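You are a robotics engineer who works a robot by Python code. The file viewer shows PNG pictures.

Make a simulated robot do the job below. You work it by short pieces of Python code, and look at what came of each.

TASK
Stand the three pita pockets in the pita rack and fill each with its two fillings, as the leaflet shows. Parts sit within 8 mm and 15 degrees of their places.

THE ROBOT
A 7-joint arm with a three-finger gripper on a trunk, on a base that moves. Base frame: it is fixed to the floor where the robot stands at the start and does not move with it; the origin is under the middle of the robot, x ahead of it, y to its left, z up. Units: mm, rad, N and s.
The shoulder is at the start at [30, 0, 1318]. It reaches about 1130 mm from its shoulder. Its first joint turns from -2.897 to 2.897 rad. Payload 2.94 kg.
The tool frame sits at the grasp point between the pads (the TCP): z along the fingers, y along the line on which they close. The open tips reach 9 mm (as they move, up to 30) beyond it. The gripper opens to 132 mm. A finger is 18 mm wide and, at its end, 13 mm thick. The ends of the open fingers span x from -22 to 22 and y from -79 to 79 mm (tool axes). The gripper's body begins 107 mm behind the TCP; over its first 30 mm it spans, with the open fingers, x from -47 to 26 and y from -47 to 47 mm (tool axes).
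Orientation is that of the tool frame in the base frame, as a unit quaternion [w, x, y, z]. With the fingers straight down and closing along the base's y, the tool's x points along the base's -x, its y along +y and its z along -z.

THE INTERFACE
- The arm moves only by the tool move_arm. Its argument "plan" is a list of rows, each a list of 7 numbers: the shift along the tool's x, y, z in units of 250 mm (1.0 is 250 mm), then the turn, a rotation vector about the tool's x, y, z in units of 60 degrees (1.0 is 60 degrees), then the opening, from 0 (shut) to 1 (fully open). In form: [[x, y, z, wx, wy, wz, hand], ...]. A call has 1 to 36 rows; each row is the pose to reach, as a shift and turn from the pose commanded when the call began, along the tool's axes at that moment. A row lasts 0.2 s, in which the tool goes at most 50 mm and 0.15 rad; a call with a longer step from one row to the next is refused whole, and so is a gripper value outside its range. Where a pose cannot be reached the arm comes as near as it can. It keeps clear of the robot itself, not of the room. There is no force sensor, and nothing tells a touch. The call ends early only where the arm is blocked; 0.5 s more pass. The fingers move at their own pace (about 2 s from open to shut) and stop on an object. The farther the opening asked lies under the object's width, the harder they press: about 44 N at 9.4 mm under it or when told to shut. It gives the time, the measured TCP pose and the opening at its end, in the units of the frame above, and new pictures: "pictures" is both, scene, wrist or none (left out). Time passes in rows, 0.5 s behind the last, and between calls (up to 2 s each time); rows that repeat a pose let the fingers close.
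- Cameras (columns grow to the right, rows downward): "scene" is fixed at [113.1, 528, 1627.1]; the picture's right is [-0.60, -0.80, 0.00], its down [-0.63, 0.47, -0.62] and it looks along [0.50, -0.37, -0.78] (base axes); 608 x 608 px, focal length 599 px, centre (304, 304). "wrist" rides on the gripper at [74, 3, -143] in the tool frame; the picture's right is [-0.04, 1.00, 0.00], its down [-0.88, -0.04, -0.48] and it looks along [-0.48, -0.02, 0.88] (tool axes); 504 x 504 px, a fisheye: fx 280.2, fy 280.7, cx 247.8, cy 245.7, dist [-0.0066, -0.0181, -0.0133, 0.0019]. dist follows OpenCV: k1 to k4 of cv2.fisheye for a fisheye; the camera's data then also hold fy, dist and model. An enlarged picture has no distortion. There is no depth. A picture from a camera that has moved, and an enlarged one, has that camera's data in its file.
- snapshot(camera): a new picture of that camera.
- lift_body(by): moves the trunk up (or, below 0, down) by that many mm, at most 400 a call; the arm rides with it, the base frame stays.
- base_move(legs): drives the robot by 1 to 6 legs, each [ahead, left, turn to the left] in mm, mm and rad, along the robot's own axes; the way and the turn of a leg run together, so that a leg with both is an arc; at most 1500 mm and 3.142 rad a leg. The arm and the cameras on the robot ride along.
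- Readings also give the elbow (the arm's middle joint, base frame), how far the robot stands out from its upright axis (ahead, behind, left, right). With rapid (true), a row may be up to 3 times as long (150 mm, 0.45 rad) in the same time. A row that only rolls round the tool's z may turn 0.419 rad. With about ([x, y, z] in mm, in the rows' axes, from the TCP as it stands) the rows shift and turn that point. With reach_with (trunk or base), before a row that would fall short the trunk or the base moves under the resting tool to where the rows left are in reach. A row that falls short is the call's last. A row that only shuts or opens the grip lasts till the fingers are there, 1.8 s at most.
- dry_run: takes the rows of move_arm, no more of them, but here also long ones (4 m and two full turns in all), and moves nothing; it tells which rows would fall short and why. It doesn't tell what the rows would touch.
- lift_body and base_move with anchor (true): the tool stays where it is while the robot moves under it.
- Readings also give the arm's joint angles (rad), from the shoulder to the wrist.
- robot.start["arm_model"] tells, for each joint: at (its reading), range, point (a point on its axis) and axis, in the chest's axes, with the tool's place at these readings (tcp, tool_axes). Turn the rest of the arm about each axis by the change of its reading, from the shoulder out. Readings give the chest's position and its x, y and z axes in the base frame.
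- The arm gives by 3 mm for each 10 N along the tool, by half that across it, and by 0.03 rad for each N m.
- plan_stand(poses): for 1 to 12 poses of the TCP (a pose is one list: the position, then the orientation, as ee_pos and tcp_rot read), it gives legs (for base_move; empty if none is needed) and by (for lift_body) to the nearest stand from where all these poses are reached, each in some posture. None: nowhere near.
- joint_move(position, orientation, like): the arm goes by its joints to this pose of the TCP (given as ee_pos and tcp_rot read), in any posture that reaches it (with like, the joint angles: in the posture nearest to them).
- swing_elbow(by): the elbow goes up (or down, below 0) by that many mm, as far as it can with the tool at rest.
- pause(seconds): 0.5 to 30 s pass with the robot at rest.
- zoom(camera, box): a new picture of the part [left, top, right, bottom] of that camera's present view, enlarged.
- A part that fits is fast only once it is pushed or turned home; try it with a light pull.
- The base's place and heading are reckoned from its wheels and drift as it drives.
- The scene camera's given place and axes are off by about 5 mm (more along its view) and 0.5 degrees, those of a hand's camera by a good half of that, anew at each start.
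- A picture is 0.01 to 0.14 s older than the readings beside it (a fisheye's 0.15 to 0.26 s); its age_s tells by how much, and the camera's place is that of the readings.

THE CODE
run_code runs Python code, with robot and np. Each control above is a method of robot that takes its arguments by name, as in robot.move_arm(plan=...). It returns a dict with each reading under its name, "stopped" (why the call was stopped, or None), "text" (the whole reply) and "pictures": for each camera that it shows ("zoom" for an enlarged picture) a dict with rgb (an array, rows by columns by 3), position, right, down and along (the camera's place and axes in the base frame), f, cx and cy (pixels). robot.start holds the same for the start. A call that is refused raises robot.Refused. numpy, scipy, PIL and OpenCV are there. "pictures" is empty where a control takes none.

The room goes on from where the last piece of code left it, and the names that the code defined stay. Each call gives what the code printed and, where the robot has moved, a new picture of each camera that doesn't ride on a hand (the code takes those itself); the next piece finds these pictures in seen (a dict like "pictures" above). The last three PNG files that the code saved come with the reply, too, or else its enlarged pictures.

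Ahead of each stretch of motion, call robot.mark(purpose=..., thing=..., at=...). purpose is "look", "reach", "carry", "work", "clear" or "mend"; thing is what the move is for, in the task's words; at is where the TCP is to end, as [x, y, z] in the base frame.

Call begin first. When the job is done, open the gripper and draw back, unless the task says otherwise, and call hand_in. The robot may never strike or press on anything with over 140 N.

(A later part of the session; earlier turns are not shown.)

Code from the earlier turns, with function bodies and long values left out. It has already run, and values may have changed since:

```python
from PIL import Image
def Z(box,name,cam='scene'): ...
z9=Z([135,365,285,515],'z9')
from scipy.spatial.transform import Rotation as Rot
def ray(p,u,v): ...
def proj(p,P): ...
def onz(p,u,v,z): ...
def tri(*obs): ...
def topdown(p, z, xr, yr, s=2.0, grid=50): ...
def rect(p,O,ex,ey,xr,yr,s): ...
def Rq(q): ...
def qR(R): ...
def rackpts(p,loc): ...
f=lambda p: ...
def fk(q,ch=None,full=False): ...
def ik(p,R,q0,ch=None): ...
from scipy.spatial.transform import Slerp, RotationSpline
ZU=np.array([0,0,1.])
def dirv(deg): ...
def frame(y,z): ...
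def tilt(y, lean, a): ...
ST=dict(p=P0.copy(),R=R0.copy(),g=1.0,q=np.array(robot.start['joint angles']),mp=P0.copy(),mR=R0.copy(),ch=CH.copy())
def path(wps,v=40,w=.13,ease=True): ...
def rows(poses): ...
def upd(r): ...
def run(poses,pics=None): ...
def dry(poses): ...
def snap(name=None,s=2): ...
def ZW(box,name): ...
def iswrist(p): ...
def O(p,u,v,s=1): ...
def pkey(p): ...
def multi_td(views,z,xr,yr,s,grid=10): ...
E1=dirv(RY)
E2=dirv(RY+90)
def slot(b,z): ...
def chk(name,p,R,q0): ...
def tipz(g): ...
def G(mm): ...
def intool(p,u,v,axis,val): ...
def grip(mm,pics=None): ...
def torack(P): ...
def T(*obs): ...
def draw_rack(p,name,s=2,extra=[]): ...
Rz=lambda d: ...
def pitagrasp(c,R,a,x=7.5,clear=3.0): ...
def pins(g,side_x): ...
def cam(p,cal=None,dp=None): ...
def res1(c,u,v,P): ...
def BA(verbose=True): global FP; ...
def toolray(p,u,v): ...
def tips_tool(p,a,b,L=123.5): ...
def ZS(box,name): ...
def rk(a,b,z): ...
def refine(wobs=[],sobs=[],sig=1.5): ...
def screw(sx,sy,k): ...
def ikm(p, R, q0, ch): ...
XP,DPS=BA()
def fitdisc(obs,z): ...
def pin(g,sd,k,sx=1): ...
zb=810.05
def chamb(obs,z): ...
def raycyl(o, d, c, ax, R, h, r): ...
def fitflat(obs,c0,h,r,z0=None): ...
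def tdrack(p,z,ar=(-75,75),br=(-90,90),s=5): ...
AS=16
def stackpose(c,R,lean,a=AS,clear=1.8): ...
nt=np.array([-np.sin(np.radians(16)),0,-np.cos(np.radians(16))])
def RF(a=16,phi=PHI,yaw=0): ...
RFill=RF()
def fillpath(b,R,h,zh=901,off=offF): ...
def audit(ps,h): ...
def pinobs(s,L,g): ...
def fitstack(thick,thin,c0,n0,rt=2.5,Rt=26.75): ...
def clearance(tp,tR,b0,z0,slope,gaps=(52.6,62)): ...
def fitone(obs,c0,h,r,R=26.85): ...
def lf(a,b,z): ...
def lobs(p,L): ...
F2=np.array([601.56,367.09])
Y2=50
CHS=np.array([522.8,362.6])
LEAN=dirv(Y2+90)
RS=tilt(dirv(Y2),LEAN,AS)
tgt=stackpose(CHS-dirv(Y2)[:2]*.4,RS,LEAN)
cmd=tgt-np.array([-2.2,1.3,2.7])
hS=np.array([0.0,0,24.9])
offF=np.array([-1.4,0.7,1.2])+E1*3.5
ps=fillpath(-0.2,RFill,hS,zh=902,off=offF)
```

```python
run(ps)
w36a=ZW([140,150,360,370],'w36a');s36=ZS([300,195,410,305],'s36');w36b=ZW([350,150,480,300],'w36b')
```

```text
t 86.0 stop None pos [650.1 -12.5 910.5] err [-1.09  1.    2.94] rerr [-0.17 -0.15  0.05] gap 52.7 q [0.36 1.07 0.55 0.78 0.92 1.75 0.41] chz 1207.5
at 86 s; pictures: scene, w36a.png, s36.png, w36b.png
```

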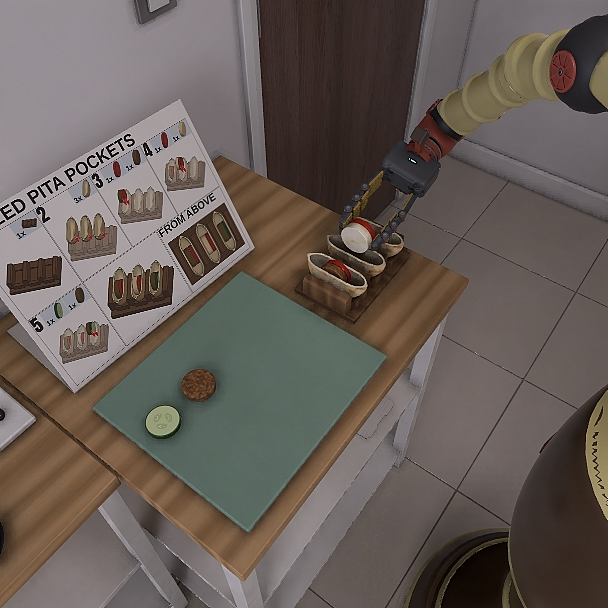

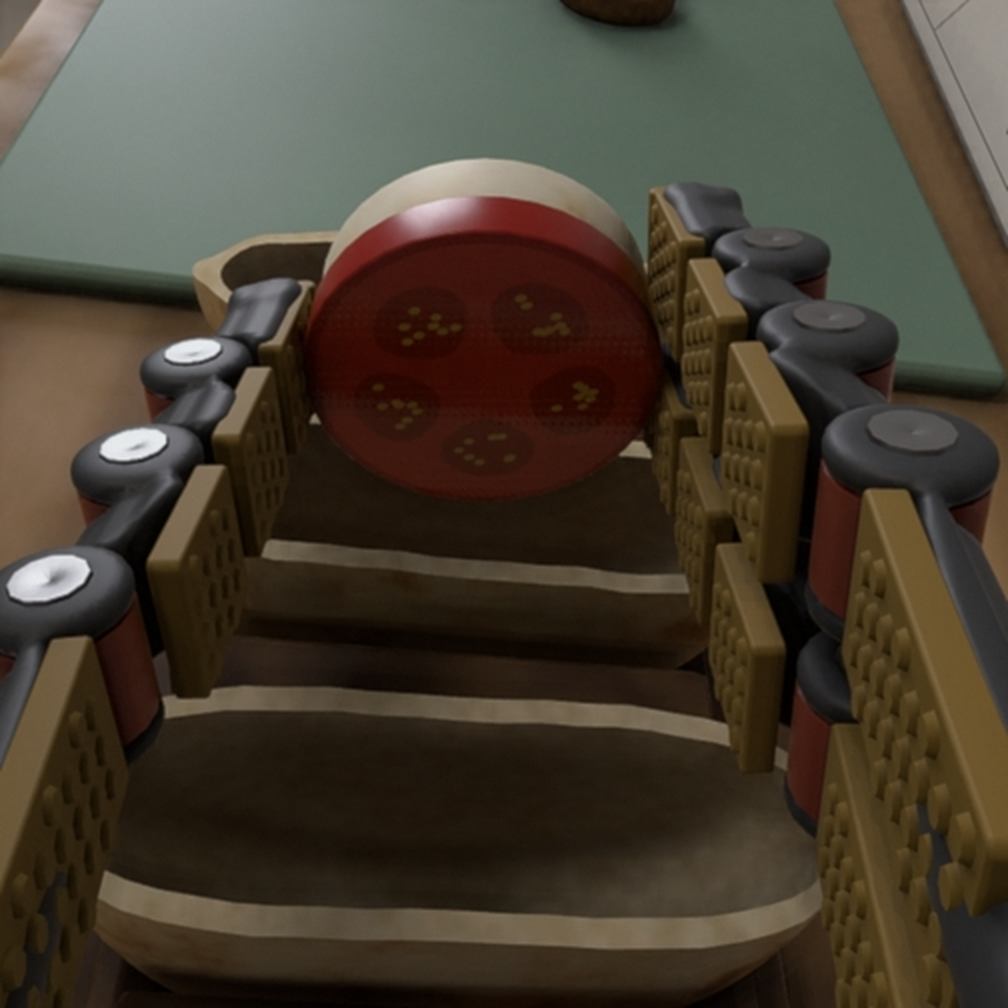

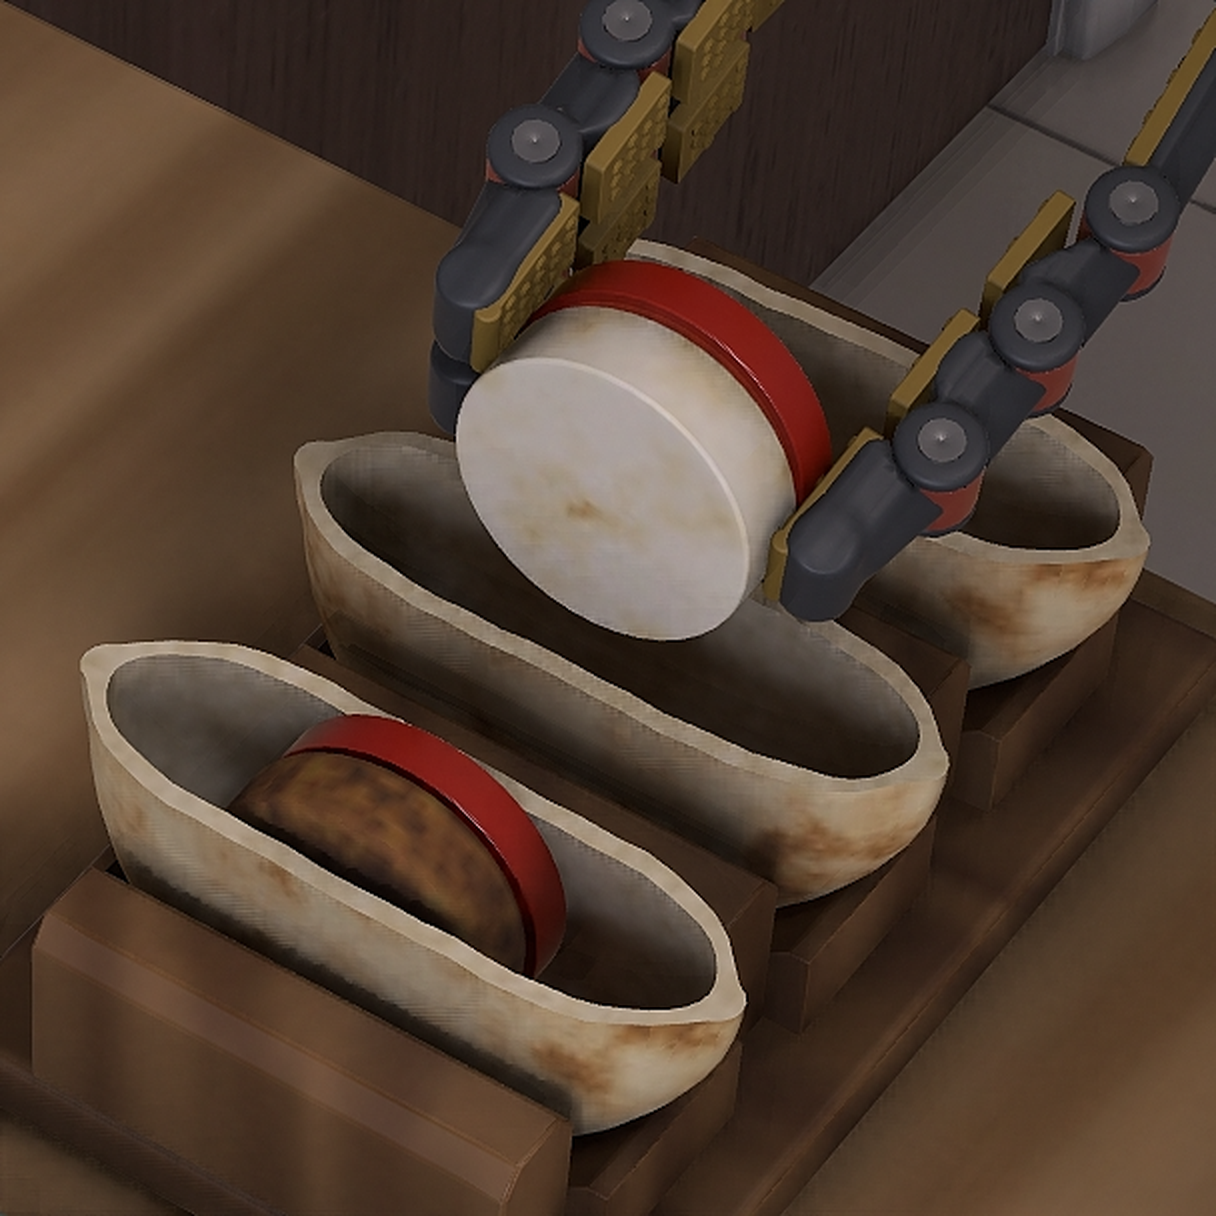

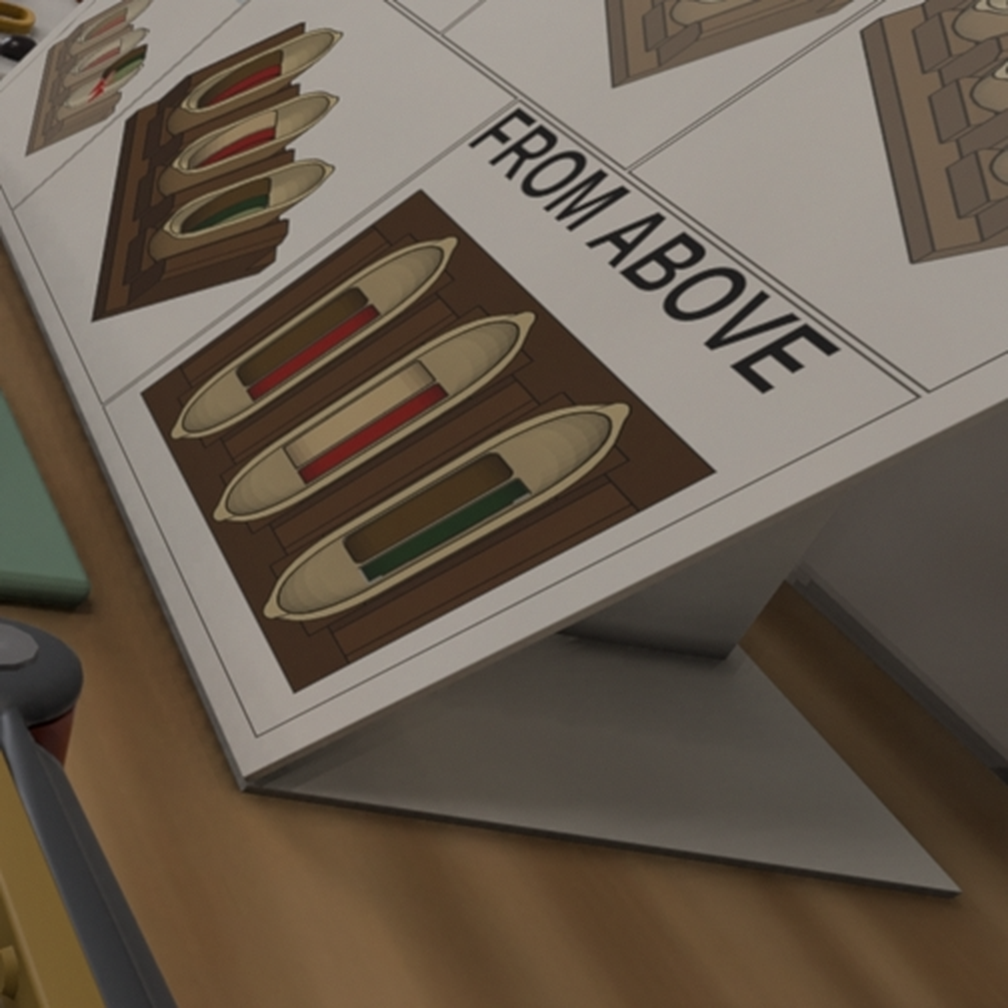

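```python
g=52.7
so=pinobs(s36,[(1,1,626,19),(1,2,534,141),(-1,0,1133,202),(-1,1,1037,320),(-1,2,940,439)],g)
tp,tR=refine(lobs(w36b,[(421,189),(718,471),(141,396),(296,693),(257,737)]),so)
print('true-cmd',tp-ST['p'],'stack',torack(tp+tR@hS))
thick=[O(s36,*a,2) for a in[(456,435),(485,525),(570,608),(665,641),(722,622),(474,381)]]+[O(w36a,*a,2) for a in[(485,158),(365,197),(605,198),(328,258)]]
thin=[O(s36,*a,2) for a in[(630,260),(730,298),(810,385),(570,280)]]+[O(w36a,*a,2) for a in[(485,501),(360,463),(610,466),(306,360),(664,360)]]
cS=fitstack(thick,thin,tp+tR@hS,tR@nt,rt=1.0,Rt=26.9)
print('in tool',tR.T@(cS-tp))
for u,v in[(320,541),(480,560),(660,575)]:print('near inner rim',torack(onz(cam(w36a),u/2,v/2,865.3)))
for u,v in[(300,905),(480,911),(660,920)]:print('P3 near inner rim',torack(onz(cam(w36a),u/2,v/2,865.3)))
for u,v in[(300,711),(480,722),(660,731)]:print('P3 far inner rim',torack(onz(cam(w36a),u/2,v/2,865.3)))
print(clearance(tp,tR,-0.2,865.3,0.0))
```

```text
dp [-0.02  0.77 -1.93] [-0.01  0.19  0.18] res [0.27 0.49 1.5  0.71 1.01 0.46 0.48 0.59 0.75 0.46]
true-cmd [-1.11  1.76  1.01] stack [ -3.01   0.71 901.74]
centre [ -2.81   0.48 900.85] axis [-0.01 -1.   -0.02] thin off [-0.17  2.26] res [ 0.07 -0.02 -0.3   0.23  0.27 -0.14 -0.06  0.12  0.25 -0.42  0.02 -0.06  0.34 -0.47 -0.13 -0.16  0.12 -0.39  0.02 -0.14 -0.23 -0.05  0.08]
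in tool [-0.94  0.04 24.93]
near inner rim [-26.34 -12.9  865.3 ]
near inner rim [  1.06 -14.19 865.3 ]
near inner rim [ 32.61 -14.25 865.3 ]
P3 near inner rim [-22.41 -74.36 865.3 ]
P3 near inner rim [  1.39 -73.92 865.3 ]
P3 near inner rim [ 25.98 -73.86 865.3 ]
P3 far inner rim [-25.82 -45.69 865.3 ]
P3 far inner rim [  1.23 -45.48 865.3 ]
P3 far inner rim [ 29.2  -44.91 865.3 ]
[22.85 24.41 23.58 23.16]
at 86 s; pictures: none, as the robot has not moved
```

```python
p1=ST['p']-E2*0.4-ZU*21.0
run(path([(p1,ST['R'])],v=7))
w37a=ZW([140,150,360,370],'w37a');s37=ZS([300,200,410,310],'s37')
```

```text
t 87.4 stop None pos [649.6 -13.2 888.4] err [-1.71  0.68  1.84] rerr [-0.02 -0.05 -0.3 ] gap 52.7 q [0.37 1.11 0.54 0.76 0.92 1.74 0.4 ] chz 1207.5
at 87 s; pictures: scene, w37a.png, s37.png
```

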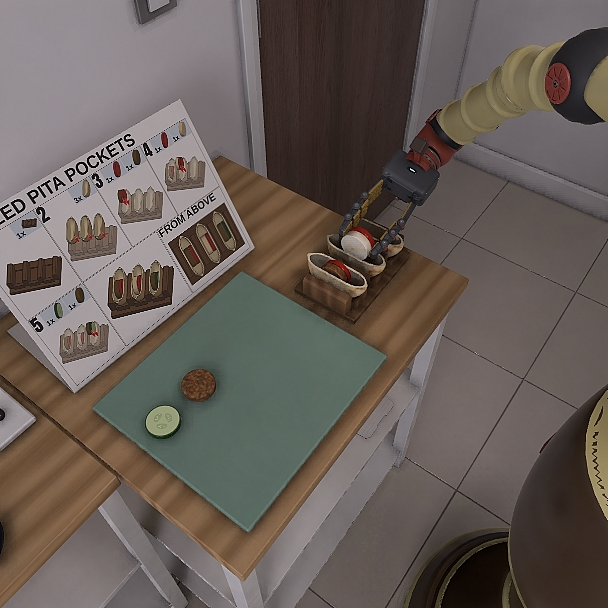

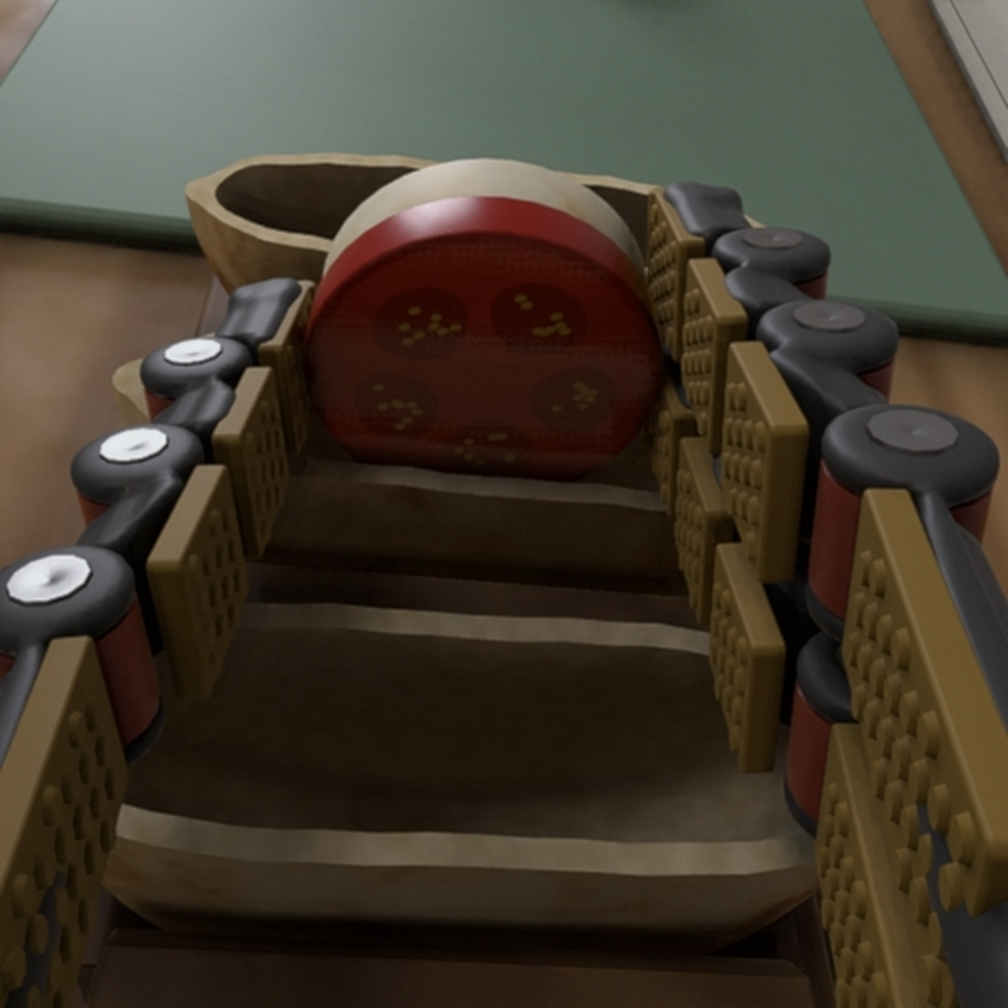

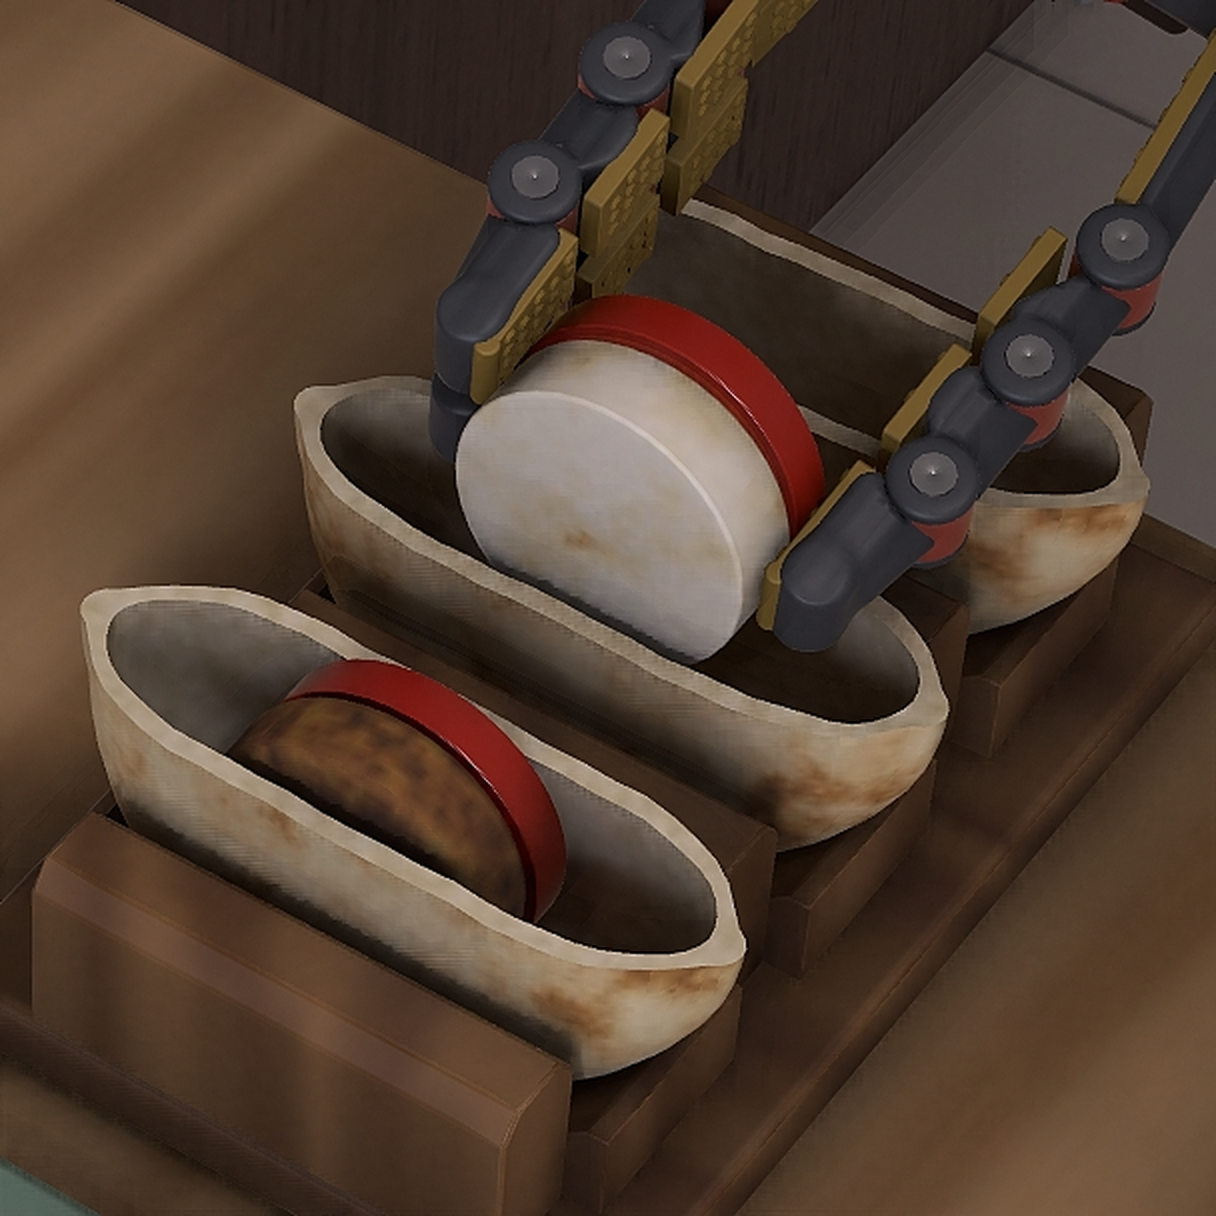

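```python
robot.mark(purpose='clear',thing='cheese and tomato slice',at=list(map(float,ST['p']+ZU*40)))
grip(66)
w38a=ZW([140,150,360,370],'w38a');s38=ZS([300,200,410,310],'s38');w38b=ZW([350,140,480,290],'w38b')
```

```text
t 88.2 stop None pos [649.9 -13.6 887.9] err [-1.41  0.28  1.34] rerr [-0.    0.03 -0.13] gap 65.8 q [0.37 1.11 0.54 0.76 0.92 1.74 0.4 ] chz 1207.5
at 88 s; pictures: scene, w38a.png, s38.png, w38b.png
```

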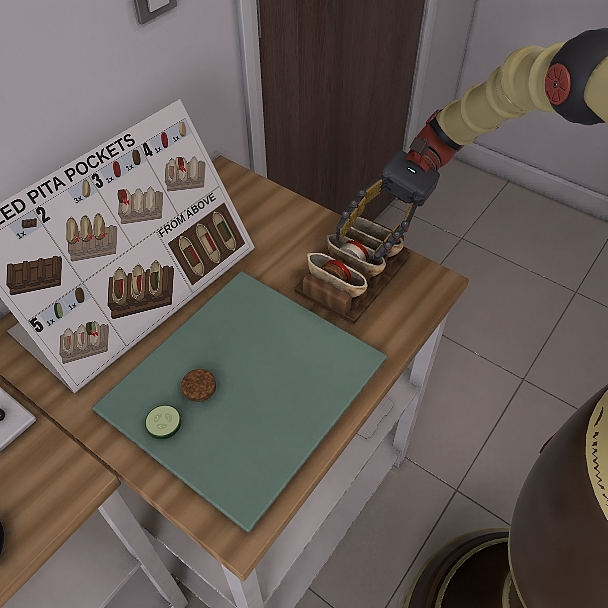

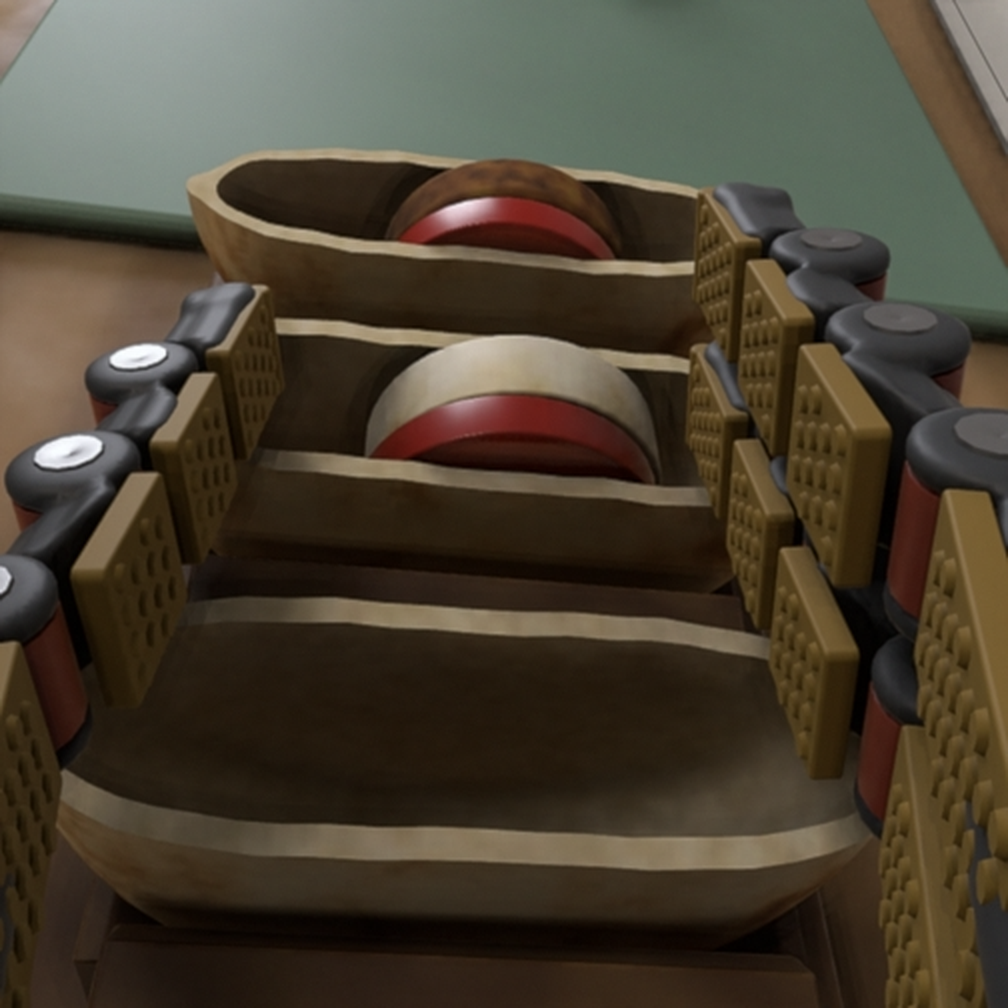

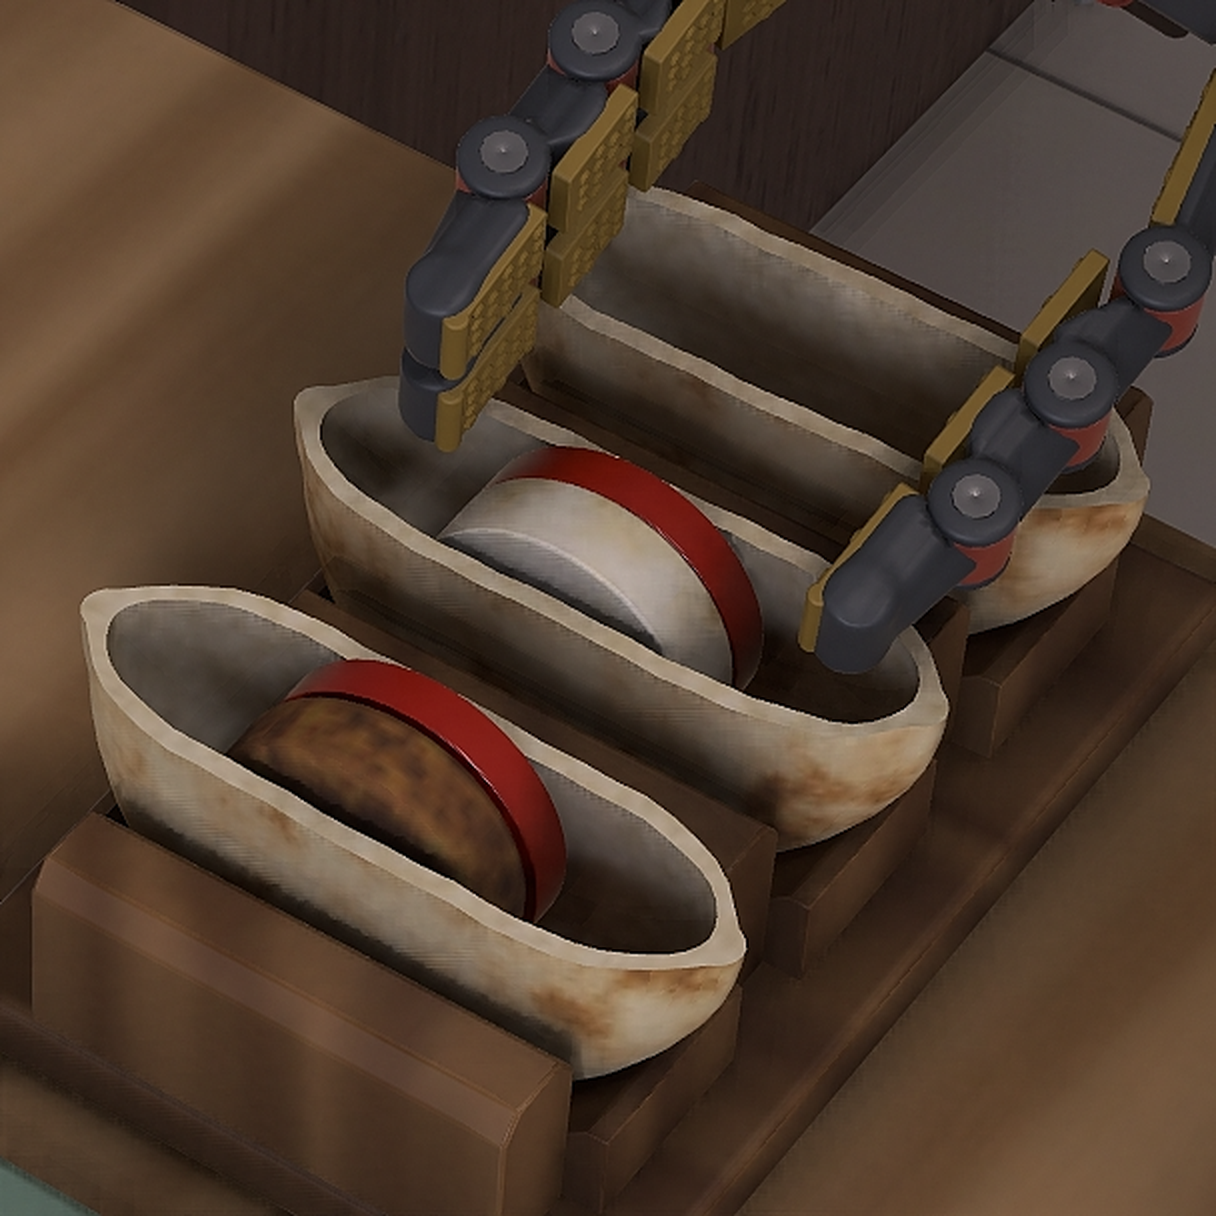

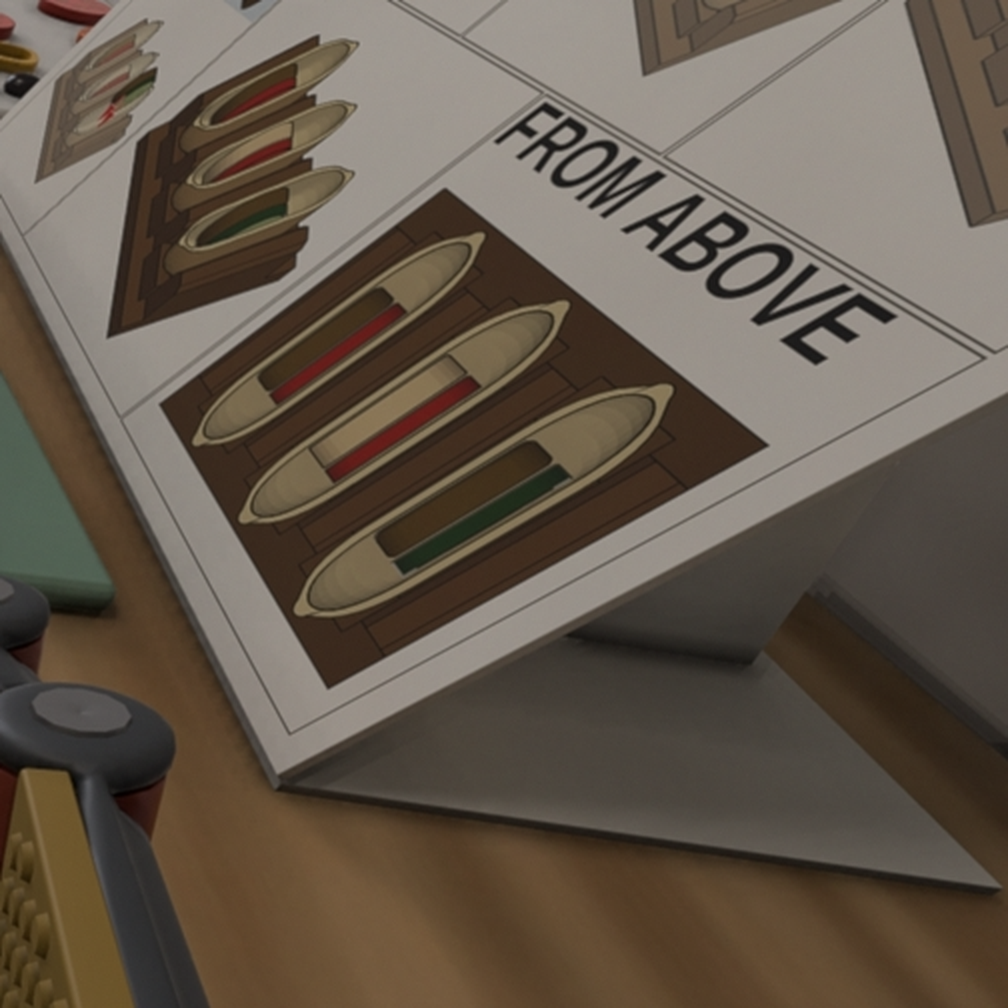

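```python
g=65.8
so=pinobs(s38,[(1,1,594,33),(1,2,504,152),(-1,0,1166,261),(-1,1,1071,378),(-1,2,976,496)],g)
tp,tR=refine(lobs(w38b,[(446,188),(769,445),(160,404),(329,689),(290,735)]),so)
print('tomato2');fitone([O(s38,*a,2) for a in[(570,446),(660,476),(740,556),(763,625),(520,459)]]+[O(w38a,*a,2) for a in[(505,393),(420,414),(600,416),(375,452),(650,470)]],rk(0,-8,846),9,.8)
print('cheese');fitone([O(s38,*a,2) for a in[(441,535),(470,503)]]+[O(w38a,*a,2) for a in[(515,335),(420,359),(610,361),(367,435),(657,440)]],rk(0,4,846),15,1.0,26.9)
print('tomato1');fitone([O(s38,*a,2) for a in[(358,659),(460,692),(545,780),(567,848),(315,672)]]+[O(w38a,*a,2) for a in[(505,197),(440,211),(575,214),(402,236),(611,249)]],rk(0,52,846),9,.8)
print('falafel1');fitone([O(s38,*a,2) for a in[(227,754),(255,722)]]+[O(w38a,*a,2) for a in[(510,159),(435,178),(580,180),(388,232),(622,232)]],rk(0,64,846),15,2.5,26.7)
Image.fromarray(np.hstack([tdrack(s38,865.5,s=4),tdrack(w38a,865.5,s=4)])).save('m1.png')
```

```text
dp [ 0.23 -0.13 -0.51] [-0.05  0.02 -0.01] res [0.32 0.18 0.36 0.47 0.52 0.72 1.14 0.39 0.37 0.95]
tomato2
centre [  4.42  -7.22 845.58] tilt [ 3.74 -3.21] res [ 0.21  0.01 -0.    0.13 -0.37  0.43  0.13 -0.23 -0.74  0.1 ]
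cheese
centre [  6.43   8.02 843.14] tilt [-0.06 -3.44] res [-0.95  0.16  0.03 -0.19  0.25  0.24  0.79]
tomato1
centre [  4.72  50.57 845.45] tilt [ 2.78 -2.33] res [ 0.18  0.06 -0.05 -0.01 -0.26  0.02 -0.09  0.15 -0.03 -0.07]
falafel1
centre [  6.02  64.42 845.04] tilt [ 0.67 -3.25] res [-0.37  0.05 -0.03 -0.09  0.    0.19  0.47]
at 88 s; pictures: m1.png
```

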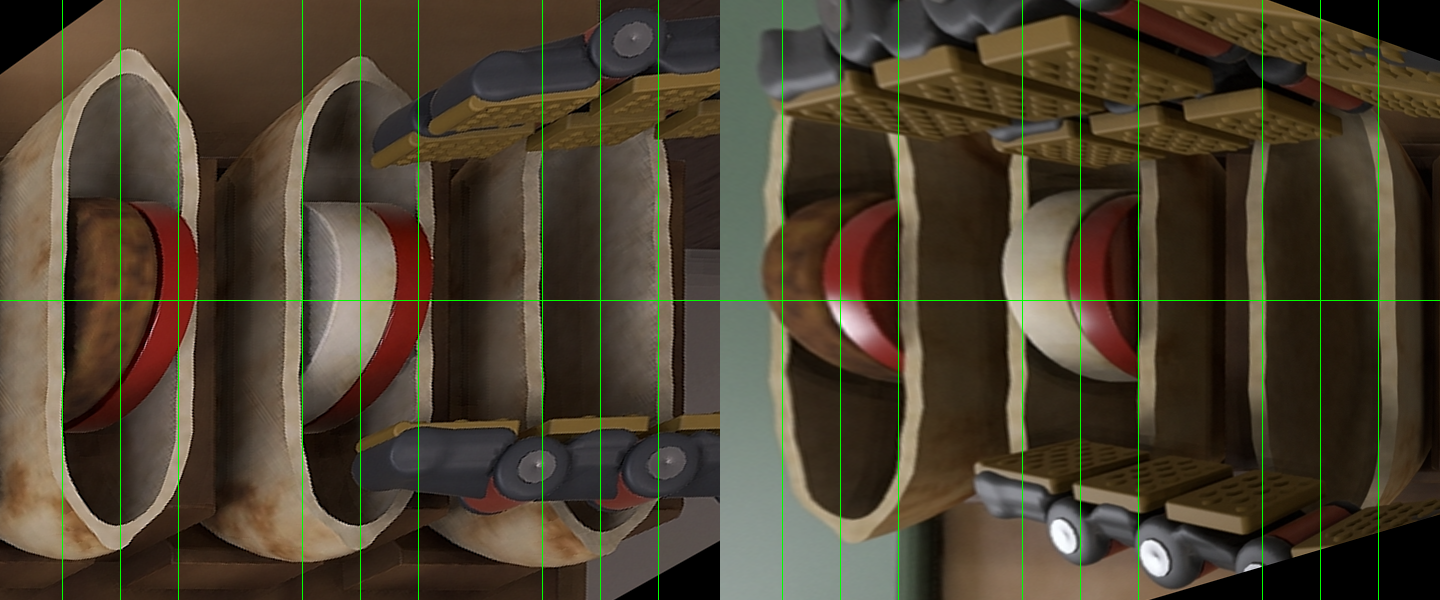

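```python
sc=ZS([135,355,230,450],'sc')
CUC=np.mean([onz(cam(z9),u,v,zb+9.3) for u,v in[(109,248),(136,213),(93,214)]],0);print(CUC)
RT=tilt(E1,E2,0);LEAN=E2
p0=ST['p'].copy();R0_=ST['R'].copy()
sl=Slerp([0,1],Rot.from_matrix([R0_,RT]))
hov=np.r_[CUC[:2],zb+29+2+45]-np.array([-1.8,1.2,2])
robot.mark(purpose='reach',thing='cucumber slice',at=[float(CUC[0]),float(CUC[1]),841.0])
ps=path([(p0+ZU*38,sl(.04).as_matrix(),G(66),20),(np.array([612,200,955]),sl(.55).as_matrix(),G(70)),(hov,RT,G(72))],v=45)
dry(ps);run(ps)
w39=snap('w39');w39a=ZW([150,150,350,350],'w39a');s39=ZS([105,335,225,455],'s39')
```

```text
[580.72 442.76 819.35]
16 every row is in reach
t 92.8 stop None pos [580.4 441.3 883.7] err [-2.12 -0.26 -0.35] rerr [ 0.18 -0.14 -0.25] gap 71.6 q [-0.68  0.71  0.52  1.1   0.    0.8   1.94] chz 1205.4
at 93 s; pictures: scene, w39.png, w39a.png, s39.png
```

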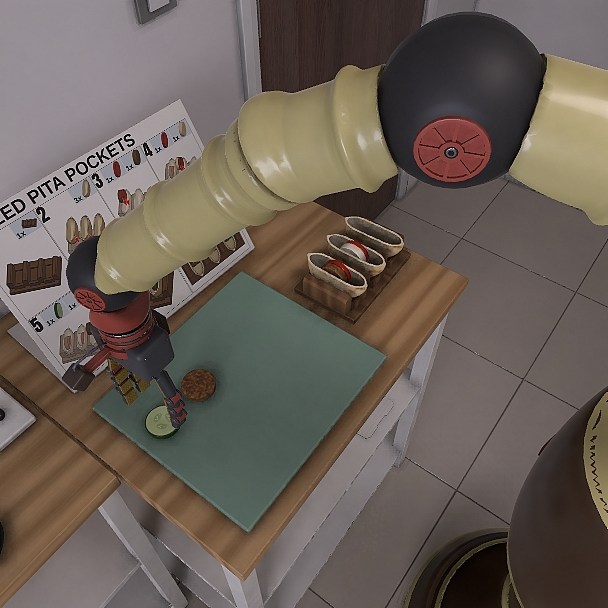

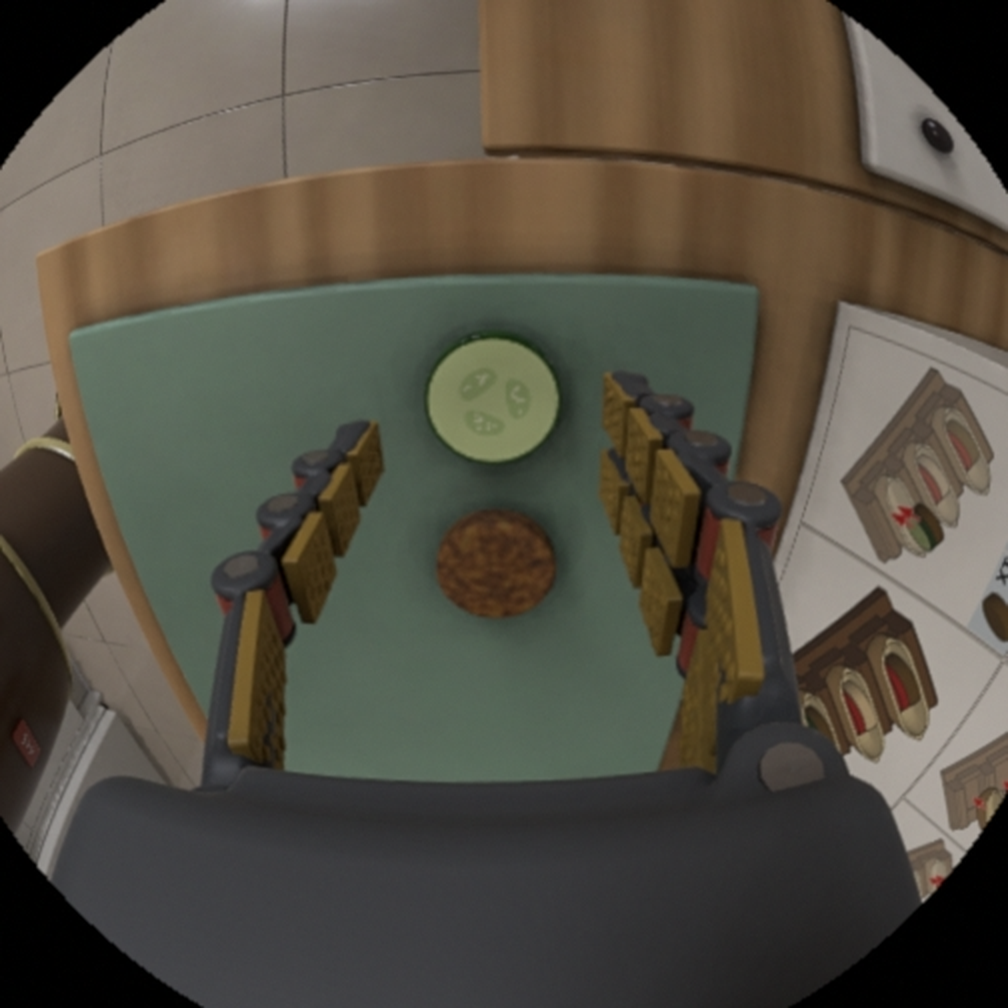

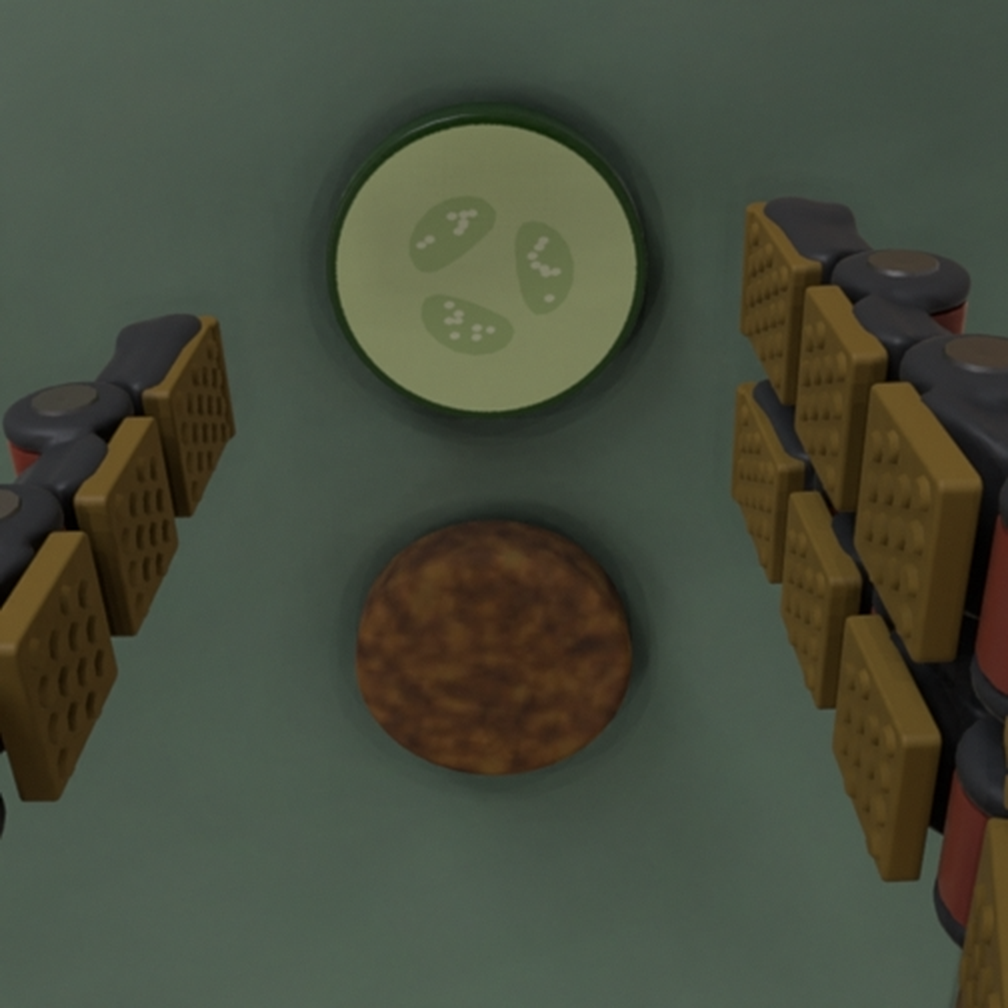

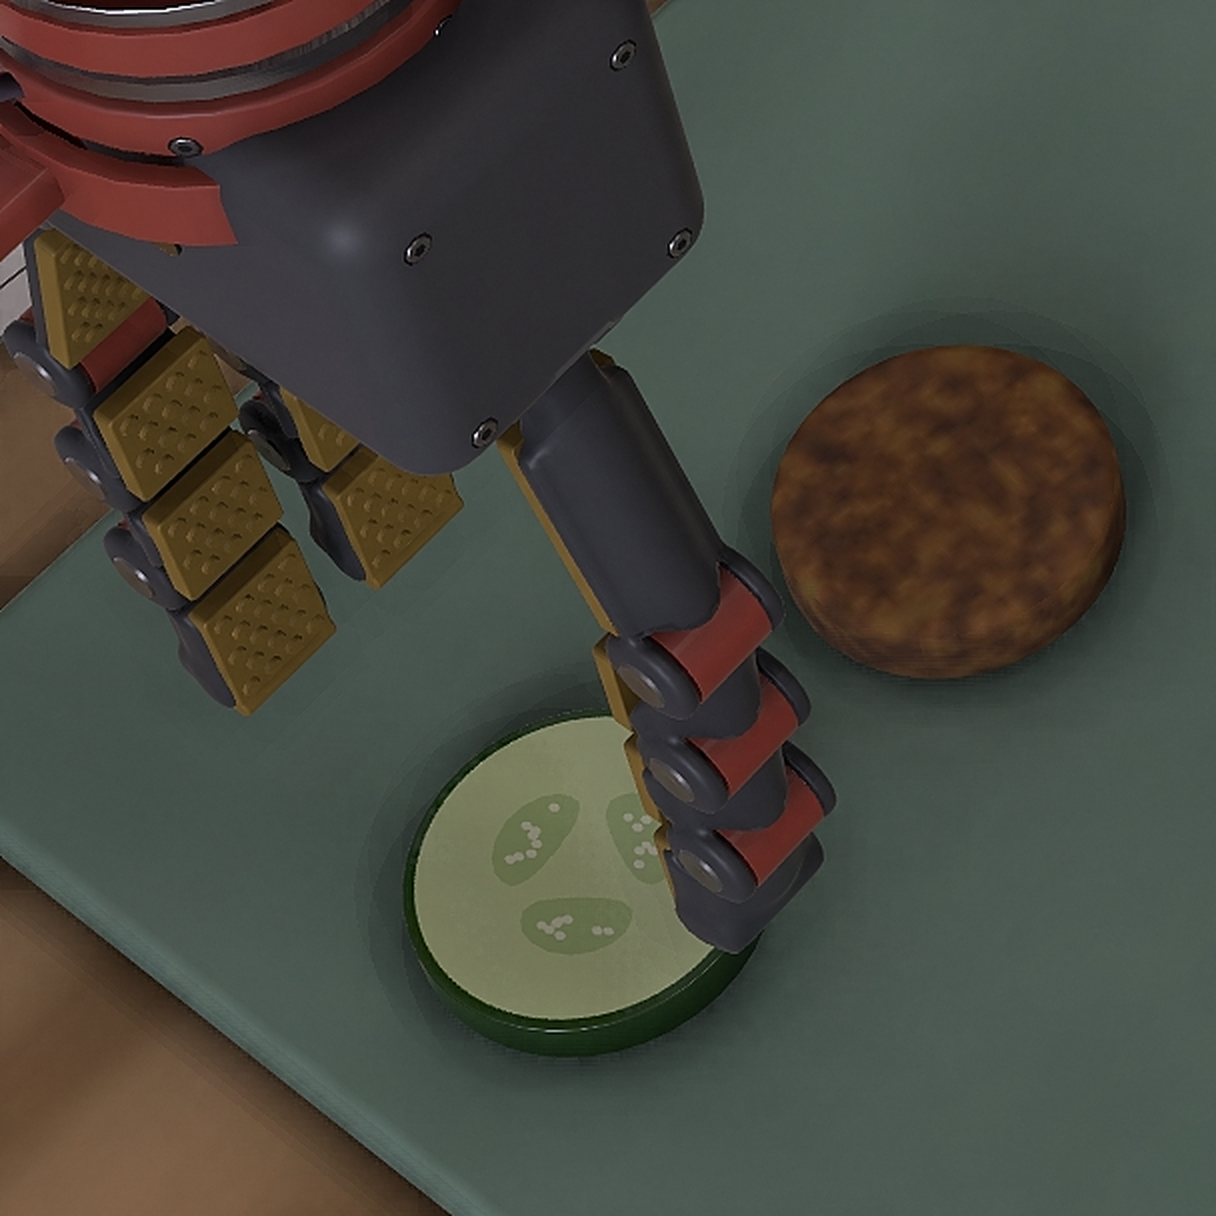

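```python
g=71.6
cu3=[onz(cam(z9),u,v,zb+9.3) for u,v in[(109,248),(136,213),(93,214)]]
tp,tR=refine([(c,O(w39a,*b,2)) for c,b in zip(cu3,[(452,233),(467,325),(544,267)])]+[(XP['l5a'],O(w39,933,368,2)),(XP['l5b'],O(w39,842,481,2)),(XP['l3a'],O(w39,880,588,2)),(XP['lx'],O(w39,804,523,2))],
 [(screw(1,-1,0),O(s39,418,249,2)),(screw(-1,-1,0),O(s39,623,55,2)),(screw(1,-1,1),O(s39,485,433,2)),(screw(-1,-1,1),O(s39,679,243,2))]+pinobs(s39,[(-1,0,641,686),(-1,1,672,781),(-1,2,701,873),(1,2,134,581)],g))
off=tp-ST['p'];print('true-cmd',off)
xc=fitflat([O(s39,*a,2) for a in[(404,885),(570,1057),(470,765),(580,711),(700,1010),(440,990)]]+[O(w39a,*a,2) for a in[(490,103),(328,265),(647,265),(488,417),(375,150),(600,150)]],CUC,9,1.0)
xf=fitflat([O(s39,*a,2) for a in[(965,345),(772,510),(1126,510),(935,679),(830,392),(1075,385),(1065,630),(820,630)]]+[O(w39a,*a,2) for a in[(494,519),(356,655),(632,650),(497,774),(392,557),(596,558)]],F2,15,2.5)
cmd=np.r_[xc[:2],zb+29+2.0]-off
run(path([(cmd+ZU*14,RT),(cmd,RT,None,12)],v=25))
w40a=ZW([160,140,340,320],'w40a');s40=ZS([110,345,230,465],'s40')
```

```text
dp [-0.11  1.34  2.57] [0.16 0.24 0.17] res [0.1  0.53 0.78 0.25 1.7  1.33 1.58 0.44 0.51 0.61 0.67 0.92 0.68 1.05 1.04]
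true-cmd [-2.23  1.08  2.22]
[580.86 442.7   26.75] [ 0.3   0.09 -0.02  0.29 -0.18 -0.43  0.05  0.19 -0.07 -0.29  0.11 -0.07]
[602.26 367.65  26.72] [ 0.12 -0.15  0.12 -0.19  0.25  0.13 -0.44 -0.65  0.27  0.22  0.01 -0.57  0.58  0.23]
t 93.8 stop None pos [580.4 440.5 841.4] err [-2.69 -1.13  2.57] rerr [ 0.16  0.02 -0.25] gap 71.6 q [-0.68  0.78  0.53  1.08  0.    0.75  1.94] chz 1205.4
at 94 s; pictures: scene, w40a.png, s40.png
```

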